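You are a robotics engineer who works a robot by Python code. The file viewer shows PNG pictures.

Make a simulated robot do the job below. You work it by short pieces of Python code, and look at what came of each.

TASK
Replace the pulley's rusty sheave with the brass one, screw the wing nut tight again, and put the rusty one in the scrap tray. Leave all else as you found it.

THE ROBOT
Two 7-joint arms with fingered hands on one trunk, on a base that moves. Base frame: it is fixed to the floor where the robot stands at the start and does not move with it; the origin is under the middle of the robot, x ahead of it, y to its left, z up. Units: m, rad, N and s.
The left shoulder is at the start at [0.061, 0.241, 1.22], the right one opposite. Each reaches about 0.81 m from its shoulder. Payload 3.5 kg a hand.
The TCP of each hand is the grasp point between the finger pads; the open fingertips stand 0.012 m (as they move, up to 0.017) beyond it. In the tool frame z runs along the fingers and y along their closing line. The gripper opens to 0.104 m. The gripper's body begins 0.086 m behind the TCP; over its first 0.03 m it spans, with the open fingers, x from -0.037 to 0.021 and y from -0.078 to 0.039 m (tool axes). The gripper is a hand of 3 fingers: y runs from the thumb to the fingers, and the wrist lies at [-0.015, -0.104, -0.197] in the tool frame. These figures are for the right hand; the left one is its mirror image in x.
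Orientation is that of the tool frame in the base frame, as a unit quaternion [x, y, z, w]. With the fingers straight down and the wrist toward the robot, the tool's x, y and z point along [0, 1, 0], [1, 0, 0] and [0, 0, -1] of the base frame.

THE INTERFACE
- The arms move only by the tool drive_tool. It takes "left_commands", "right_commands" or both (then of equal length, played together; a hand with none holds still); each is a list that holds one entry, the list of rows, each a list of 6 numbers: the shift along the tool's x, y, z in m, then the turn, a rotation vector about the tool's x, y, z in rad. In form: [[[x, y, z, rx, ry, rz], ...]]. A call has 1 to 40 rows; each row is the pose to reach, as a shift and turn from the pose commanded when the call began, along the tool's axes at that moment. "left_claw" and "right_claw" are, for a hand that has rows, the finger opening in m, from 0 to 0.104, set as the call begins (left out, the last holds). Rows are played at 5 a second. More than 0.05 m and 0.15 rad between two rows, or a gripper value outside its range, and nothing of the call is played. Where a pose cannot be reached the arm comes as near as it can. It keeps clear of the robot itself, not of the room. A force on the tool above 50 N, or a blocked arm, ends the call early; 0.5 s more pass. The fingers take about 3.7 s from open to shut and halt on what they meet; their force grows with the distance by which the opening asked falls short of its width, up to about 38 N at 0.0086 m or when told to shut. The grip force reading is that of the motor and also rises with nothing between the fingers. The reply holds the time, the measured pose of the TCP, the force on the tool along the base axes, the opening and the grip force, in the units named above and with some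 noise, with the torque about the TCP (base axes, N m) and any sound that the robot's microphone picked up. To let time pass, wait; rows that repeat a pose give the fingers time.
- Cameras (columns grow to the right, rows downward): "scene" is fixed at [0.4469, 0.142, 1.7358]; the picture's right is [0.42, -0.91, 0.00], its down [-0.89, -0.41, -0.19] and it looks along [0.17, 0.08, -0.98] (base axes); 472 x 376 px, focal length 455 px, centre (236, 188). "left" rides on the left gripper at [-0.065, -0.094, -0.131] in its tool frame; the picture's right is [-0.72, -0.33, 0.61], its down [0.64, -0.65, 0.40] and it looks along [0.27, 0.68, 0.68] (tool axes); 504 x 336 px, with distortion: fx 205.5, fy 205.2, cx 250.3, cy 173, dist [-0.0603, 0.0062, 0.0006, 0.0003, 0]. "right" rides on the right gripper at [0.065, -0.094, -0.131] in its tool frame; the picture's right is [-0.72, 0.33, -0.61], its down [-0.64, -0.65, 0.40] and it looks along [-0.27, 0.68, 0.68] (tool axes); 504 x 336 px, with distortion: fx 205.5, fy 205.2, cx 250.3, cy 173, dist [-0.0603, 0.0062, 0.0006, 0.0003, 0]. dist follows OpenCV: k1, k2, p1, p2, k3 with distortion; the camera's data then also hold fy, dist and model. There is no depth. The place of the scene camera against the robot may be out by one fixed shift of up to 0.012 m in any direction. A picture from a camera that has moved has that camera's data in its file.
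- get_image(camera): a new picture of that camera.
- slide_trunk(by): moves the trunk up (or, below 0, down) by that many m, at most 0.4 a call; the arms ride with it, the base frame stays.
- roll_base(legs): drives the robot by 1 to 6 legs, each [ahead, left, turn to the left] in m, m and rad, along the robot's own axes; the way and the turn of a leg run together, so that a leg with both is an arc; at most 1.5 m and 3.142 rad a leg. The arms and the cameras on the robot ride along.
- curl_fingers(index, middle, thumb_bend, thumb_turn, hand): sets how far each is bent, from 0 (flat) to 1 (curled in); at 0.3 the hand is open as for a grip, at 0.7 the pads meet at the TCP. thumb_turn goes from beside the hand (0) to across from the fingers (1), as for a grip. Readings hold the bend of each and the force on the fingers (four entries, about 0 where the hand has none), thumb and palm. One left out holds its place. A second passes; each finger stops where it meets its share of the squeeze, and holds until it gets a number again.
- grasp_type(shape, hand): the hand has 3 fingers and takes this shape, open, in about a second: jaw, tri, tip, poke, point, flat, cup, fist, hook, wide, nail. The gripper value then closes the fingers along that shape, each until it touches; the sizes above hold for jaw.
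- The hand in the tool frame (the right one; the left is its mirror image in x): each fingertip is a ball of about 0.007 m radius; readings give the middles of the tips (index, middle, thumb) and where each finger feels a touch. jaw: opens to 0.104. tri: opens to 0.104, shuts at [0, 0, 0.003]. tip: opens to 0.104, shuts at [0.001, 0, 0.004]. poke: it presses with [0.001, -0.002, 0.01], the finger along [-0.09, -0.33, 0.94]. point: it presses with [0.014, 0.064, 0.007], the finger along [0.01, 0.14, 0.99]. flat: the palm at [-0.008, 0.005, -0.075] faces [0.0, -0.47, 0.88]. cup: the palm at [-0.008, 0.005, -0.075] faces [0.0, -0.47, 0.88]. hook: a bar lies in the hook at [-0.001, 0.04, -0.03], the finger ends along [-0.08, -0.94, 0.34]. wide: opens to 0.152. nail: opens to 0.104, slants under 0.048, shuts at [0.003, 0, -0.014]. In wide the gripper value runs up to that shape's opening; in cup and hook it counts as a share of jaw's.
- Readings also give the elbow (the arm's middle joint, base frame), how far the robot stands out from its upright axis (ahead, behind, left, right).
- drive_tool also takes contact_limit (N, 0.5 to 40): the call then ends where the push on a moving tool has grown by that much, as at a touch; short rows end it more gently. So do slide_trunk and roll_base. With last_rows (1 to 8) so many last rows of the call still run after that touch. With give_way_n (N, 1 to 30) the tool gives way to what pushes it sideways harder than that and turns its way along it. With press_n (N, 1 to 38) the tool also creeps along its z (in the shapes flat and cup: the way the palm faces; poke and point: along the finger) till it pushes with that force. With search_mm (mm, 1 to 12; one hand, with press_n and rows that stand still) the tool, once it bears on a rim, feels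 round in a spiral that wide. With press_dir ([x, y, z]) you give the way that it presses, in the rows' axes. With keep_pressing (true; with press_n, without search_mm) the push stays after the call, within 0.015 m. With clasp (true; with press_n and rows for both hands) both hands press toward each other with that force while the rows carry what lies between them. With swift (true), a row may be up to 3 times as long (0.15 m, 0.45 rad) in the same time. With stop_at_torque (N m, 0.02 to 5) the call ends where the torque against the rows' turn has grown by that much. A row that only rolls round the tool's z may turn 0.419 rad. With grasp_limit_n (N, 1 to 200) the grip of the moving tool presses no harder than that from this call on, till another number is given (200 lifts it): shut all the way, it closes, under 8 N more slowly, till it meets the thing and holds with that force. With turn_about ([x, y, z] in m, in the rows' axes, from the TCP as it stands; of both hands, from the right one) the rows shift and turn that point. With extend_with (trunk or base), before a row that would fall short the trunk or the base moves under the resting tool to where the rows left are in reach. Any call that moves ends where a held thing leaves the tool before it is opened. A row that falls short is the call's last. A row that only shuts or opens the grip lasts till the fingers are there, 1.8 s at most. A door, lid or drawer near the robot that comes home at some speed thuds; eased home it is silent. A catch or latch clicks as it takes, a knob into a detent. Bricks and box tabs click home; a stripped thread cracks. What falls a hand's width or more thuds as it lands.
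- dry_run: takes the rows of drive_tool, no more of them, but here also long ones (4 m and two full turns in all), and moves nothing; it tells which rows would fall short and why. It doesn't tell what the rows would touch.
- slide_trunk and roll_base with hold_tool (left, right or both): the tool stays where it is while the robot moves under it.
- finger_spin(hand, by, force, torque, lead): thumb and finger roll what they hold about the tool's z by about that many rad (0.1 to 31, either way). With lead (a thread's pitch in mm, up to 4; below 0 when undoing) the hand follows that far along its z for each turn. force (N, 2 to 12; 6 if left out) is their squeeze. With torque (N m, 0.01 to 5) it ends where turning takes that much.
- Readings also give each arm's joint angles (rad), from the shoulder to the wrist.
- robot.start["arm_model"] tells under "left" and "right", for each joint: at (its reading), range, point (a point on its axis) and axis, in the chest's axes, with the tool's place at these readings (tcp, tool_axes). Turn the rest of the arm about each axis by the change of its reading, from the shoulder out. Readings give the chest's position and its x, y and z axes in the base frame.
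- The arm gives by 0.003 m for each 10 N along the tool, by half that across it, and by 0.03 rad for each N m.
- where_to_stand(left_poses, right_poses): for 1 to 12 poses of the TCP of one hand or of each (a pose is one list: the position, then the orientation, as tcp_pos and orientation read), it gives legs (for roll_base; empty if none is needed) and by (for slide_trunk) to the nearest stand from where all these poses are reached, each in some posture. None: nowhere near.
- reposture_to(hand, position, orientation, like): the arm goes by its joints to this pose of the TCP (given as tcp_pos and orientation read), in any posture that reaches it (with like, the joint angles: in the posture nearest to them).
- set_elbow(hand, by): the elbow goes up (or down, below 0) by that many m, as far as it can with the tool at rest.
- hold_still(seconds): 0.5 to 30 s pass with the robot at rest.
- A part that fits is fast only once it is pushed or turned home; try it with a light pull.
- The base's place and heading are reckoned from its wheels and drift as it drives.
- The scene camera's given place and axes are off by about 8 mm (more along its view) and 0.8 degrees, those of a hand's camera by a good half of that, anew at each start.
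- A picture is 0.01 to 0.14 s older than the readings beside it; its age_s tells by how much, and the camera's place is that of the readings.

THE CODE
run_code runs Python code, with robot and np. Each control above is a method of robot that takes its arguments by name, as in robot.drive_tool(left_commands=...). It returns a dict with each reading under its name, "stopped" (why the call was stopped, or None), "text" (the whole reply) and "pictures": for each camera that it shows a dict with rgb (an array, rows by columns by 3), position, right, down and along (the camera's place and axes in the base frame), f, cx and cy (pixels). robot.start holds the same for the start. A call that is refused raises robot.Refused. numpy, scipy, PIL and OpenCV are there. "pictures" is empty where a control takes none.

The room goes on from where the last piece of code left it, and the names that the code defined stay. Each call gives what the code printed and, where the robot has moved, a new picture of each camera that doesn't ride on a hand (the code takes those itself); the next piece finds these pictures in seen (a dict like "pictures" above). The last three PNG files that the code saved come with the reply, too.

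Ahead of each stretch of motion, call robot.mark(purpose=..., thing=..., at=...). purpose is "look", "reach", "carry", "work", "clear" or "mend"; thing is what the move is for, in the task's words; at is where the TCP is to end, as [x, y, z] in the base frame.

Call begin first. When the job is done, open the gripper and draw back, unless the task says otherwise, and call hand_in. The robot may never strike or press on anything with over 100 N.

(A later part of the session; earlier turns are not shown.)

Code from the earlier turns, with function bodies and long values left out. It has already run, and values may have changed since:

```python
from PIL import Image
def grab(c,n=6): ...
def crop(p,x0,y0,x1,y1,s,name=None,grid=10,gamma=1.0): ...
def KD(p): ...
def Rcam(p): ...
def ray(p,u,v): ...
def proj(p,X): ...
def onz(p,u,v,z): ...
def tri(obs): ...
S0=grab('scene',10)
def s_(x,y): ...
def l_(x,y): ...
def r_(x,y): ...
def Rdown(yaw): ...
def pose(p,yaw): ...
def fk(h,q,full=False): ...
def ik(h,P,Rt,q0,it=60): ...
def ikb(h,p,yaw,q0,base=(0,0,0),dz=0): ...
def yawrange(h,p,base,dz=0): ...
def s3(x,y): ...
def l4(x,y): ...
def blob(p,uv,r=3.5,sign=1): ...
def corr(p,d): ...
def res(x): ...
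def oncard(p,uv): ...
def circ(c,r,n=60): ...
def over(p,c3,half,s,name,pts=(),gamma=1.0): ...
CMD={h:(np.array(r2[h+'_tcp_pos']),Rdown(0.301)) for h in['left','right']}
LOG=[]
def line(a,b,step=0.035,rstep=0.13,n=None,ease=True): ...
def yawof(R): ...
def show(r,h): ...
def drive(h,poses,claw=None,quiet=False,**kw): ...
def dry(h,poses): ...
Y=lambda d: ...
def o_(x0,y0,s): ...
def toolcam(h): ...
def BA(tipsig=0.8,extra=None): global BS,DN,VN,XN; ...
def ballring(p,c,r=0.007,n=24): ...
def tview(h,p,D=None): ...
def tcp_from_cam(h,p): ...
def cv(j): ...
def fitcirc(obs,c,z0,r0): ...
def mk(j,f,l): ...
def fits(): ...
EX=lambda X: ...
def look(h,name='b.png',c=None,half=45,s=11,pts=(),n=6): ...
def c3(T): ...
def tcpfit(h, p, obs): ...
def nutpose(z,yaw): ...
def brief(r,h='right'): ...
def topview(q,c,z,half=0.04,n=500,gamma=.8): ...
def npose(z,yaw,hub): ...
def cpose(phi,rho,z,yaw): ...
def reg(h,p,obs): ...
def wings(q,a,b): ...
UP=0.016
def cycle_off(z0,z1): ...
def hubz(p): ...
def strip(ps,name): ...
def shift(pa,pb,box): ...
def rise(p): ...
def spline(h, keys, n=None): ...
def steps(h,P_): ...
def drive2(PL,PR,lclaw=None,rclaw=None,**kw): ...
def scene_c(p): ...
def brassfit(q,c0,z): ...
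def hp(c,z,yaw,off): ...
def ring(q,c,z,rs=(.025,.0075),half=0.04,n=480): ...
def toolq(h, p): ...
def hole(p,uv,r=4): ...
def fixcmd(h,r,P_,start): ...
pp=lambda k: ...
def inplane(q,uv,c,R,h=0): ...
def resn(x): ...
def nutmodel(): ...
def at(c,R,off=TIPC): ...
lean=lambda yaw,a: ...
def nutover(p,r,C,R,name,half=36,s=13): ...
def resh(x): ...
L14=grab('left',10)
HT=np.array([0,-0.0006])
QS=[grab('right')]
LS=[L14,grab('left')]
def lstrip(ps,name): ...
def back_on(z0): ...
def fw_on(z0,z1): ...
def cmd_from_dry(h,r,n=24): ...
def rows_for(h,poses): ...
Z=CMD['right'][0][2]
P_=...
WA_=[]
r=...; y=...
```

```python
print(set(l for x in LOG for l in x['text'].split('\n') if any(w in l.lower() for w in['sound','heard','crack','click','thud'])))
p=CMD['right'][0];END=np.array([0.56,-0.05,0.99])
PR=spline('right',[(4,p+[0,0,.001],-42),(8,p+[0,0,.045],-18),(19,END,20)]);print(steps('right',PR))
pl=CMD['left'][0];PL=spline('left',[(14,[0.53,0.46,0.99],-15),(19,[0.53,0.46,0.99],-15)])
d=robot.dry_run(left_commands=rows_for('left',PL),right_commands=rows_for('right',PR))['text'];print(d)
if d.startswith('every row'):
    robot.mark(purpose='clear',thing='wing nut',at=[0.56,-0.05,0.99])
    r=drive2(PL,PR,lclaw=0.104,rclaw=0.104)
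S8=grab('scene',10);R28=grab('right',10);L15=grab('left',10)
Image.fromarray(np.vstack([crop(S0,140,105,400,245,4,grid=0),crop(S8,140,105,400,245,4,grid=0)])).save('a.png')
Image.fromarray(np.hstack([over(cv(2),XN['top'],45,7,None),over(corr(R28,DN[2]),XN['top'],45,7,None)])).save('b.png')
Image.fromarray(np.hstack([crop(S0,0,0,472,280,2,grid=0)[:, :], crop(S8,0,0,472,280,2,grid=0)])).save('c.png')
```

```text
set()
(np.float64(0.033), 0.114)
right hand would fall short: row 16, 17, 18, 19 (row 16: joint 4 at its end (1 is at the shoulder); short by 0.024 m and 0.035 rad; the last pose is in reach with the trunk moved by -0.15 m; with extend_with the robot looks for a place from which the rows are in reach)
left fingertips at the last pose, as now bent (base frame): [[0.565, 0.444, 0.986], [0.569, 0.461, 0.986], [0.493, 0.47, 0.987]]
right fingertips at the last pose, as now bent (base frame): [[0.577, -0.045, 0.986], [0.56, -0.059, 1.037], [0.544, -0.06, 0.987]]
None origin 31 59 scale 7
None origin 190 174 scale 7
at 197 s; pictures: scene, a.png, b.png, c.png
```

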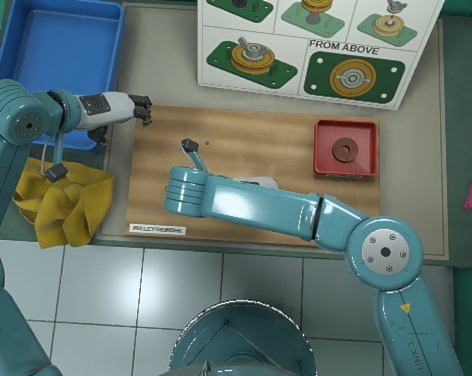

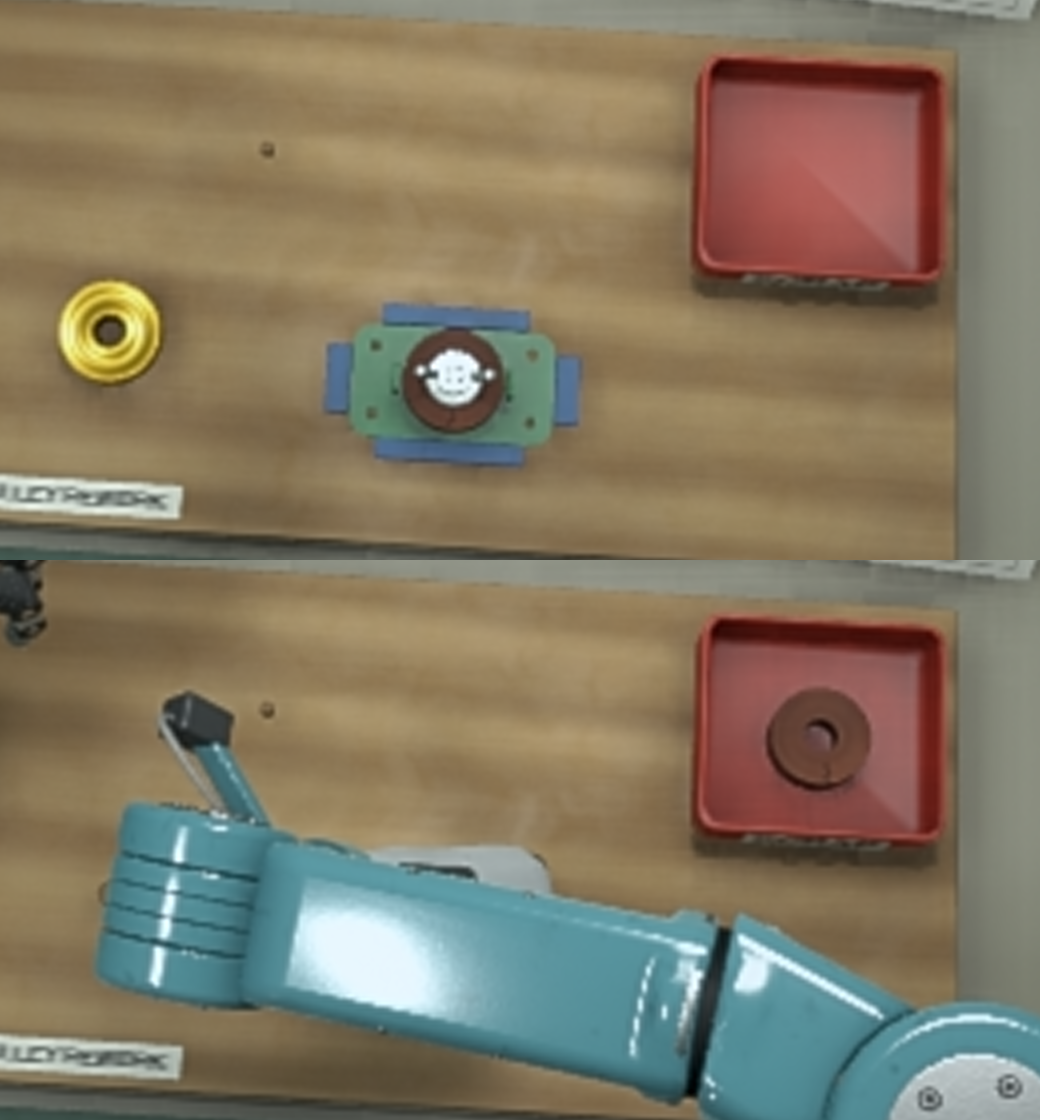

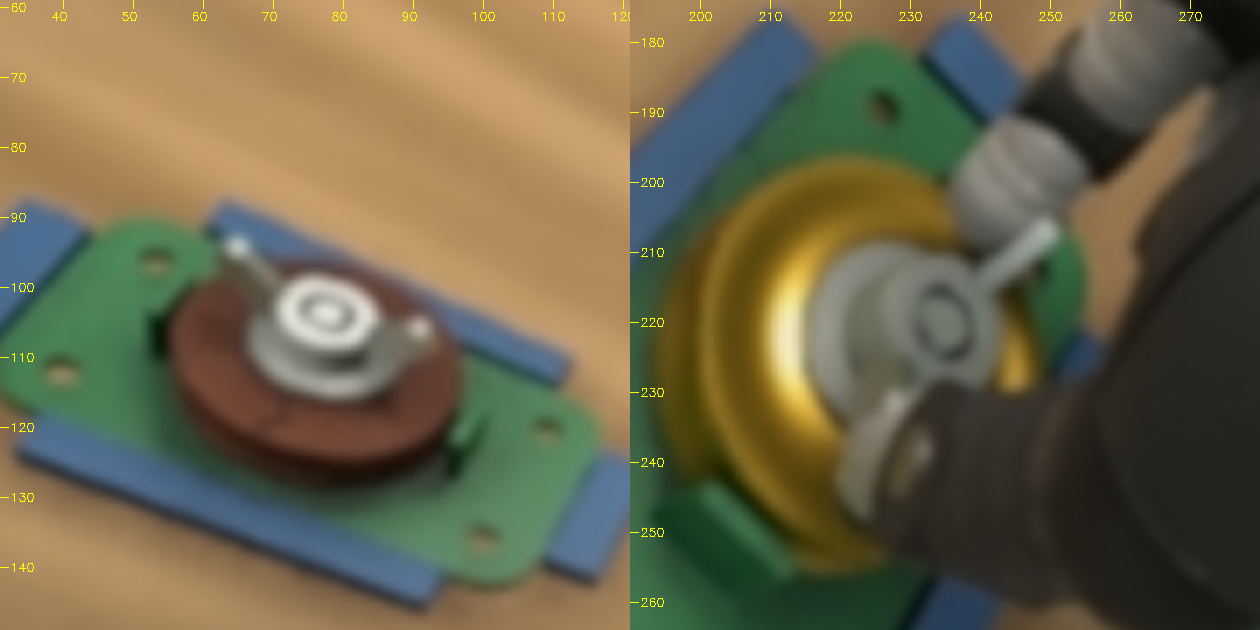

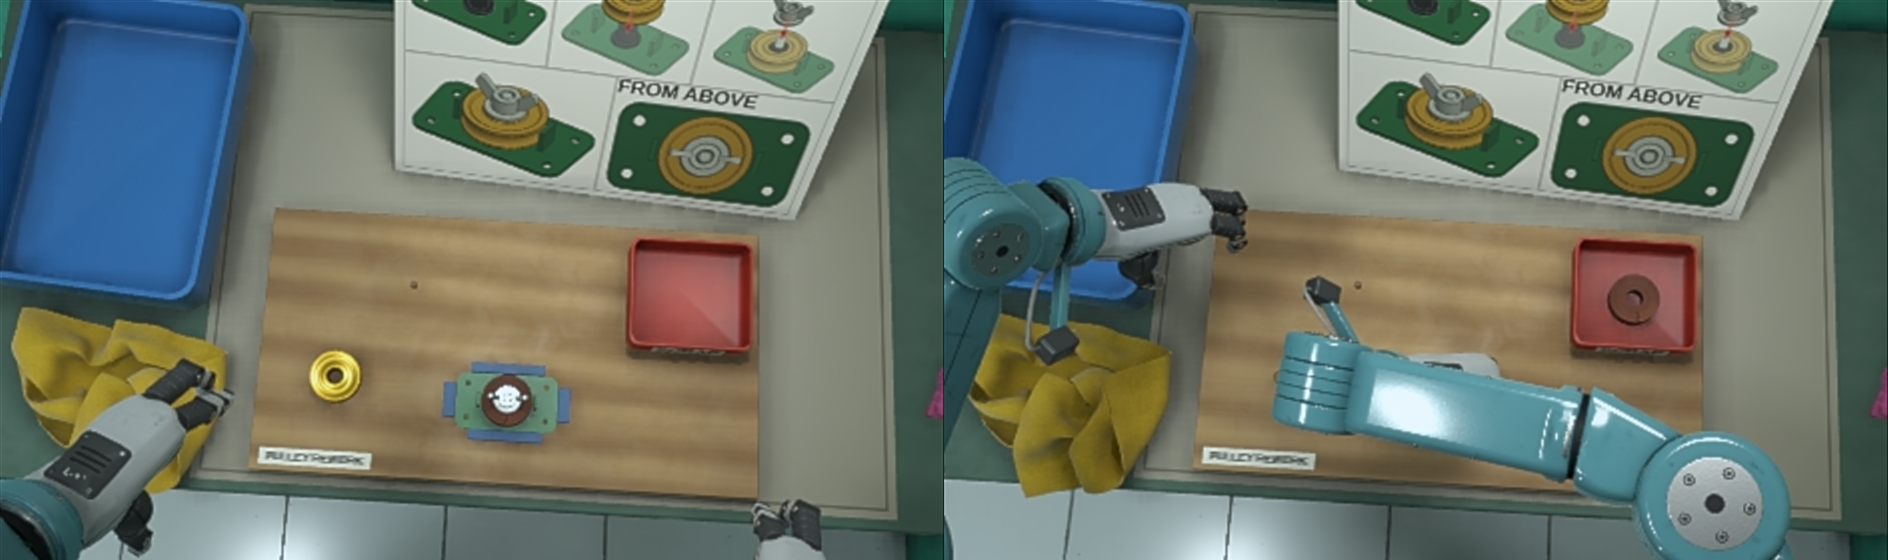

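```python
END=np.array([0.63,-0.01,0.97])
PR=spline('right',[(4,p+[0,0,.001],-42),(8,p+[0,0,.045],-17),(19,END,38)]);print(steps('right',PR))
d=robot.dry_run(right_commands=rows_for('right',PR))['text'];print(d)
if d.startswith('every row'):
    robot.mark(purpose='clear',thing='wing nut',at=[0.63,-0.01,0.97])
    r=drive('right',PR,claw=0.104)
S8=grab('scene',10);R28=grab('right',10);L15=grab('left',10)
Image.fromarray(np.vstack([crop(S0,140,105,400,245,4,grid=0),crop(S8,140,105,400,245,4,grid=0)])).save('a.png')
Image.fromarray(np.hstack([over(cv(2),XN['top'],45,7,None),over(corr(R28,DN[2]),XN['top'],45,7,None)])).save('b.png')
lstrip([L14,L15],'c.png')
```

```text
(np.float64(0.027), 0.116)
every row is in reach
right fingertips at the last pose, as now bent (base frame): [[0.644, 0.0, 0.965], [0.633, -0.019, 1.017], [0.618, -0.025, 0.967]]
r t 201.3 stop: None | pos [0.631, -0.01, 0.9698] d [ 1.   0.  -0.2] yaw 38.3 tilt [-0.005  0.003] F [0.6, 0.0, -0.3] M [0.0, -0.02, 0.01] gap 0.1036 grip 0.0 ff [0.0, 0.0, 0.0, 0.1, 0.0, 0.0] tips [[0.0019, 0.0583, 0.0018], [-0.0089, -0.0039, -0.0468], [0.0003, -0.0599, 0.0016]] {"right joints allow a turn about the tool's z of": [2.443, -4.014]}
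None origin 31 59 scale 7
None origin 74 54 scale 7
at 201 s; pictures: scene, a.png, b.png, c.png
```

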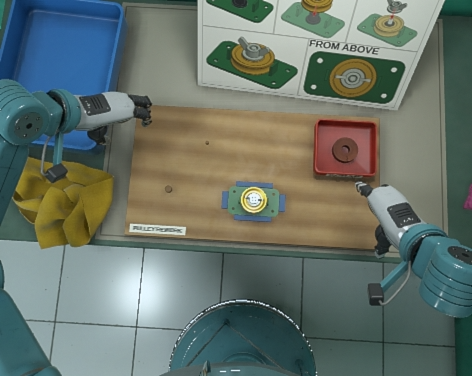

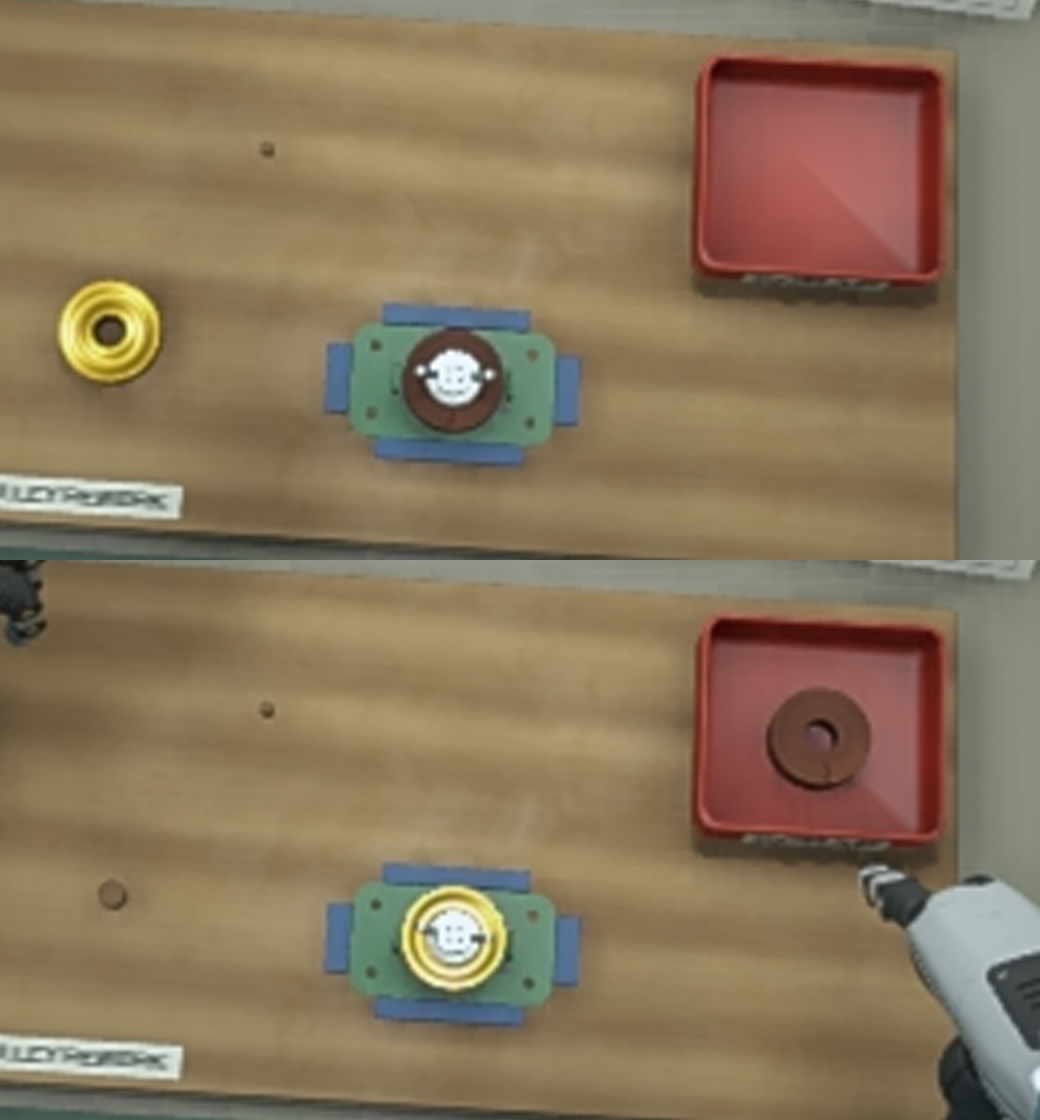

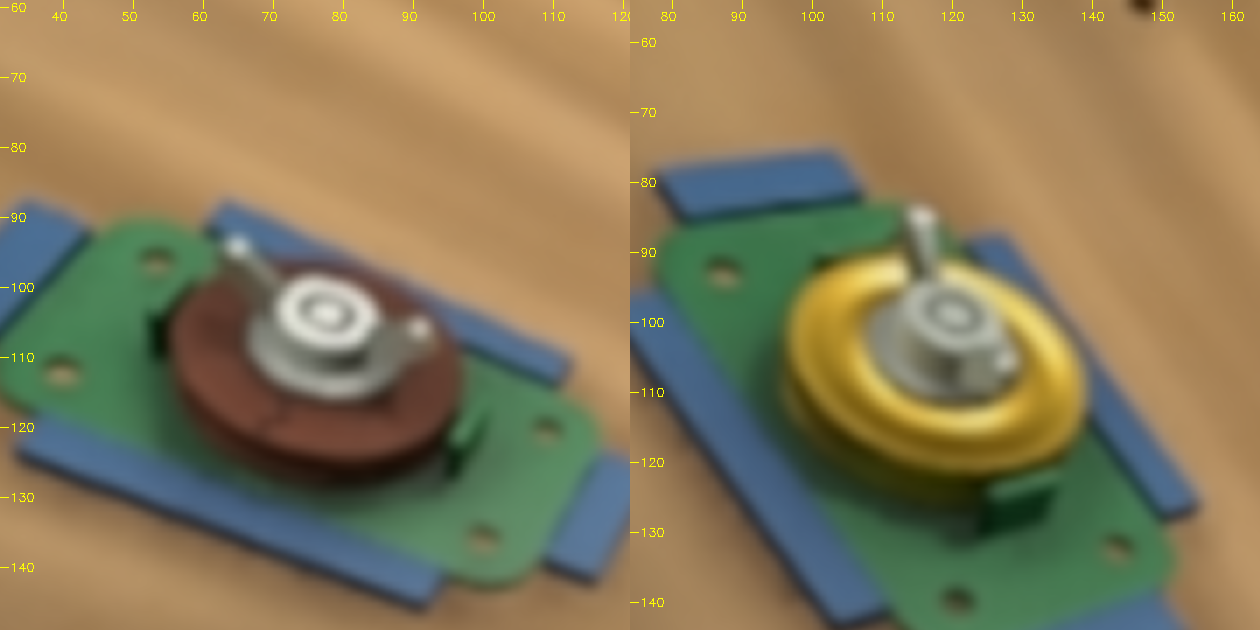

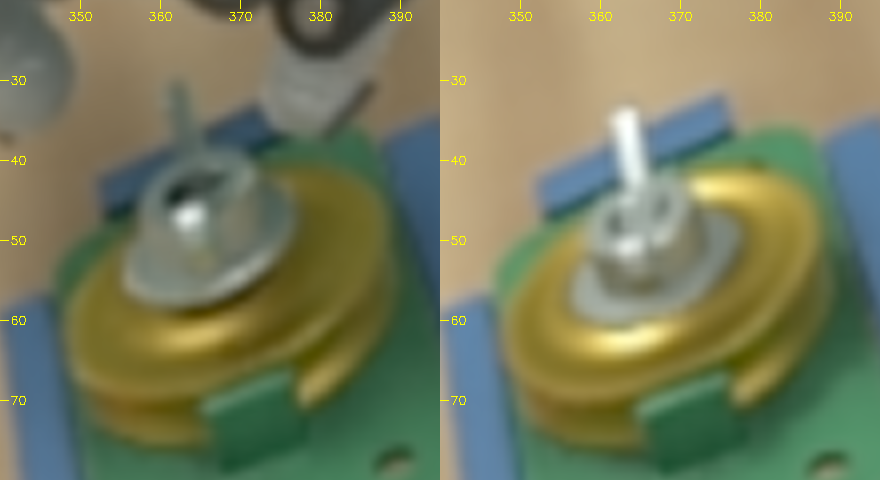

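Request:
hand_in()

```text
Handed in.
```

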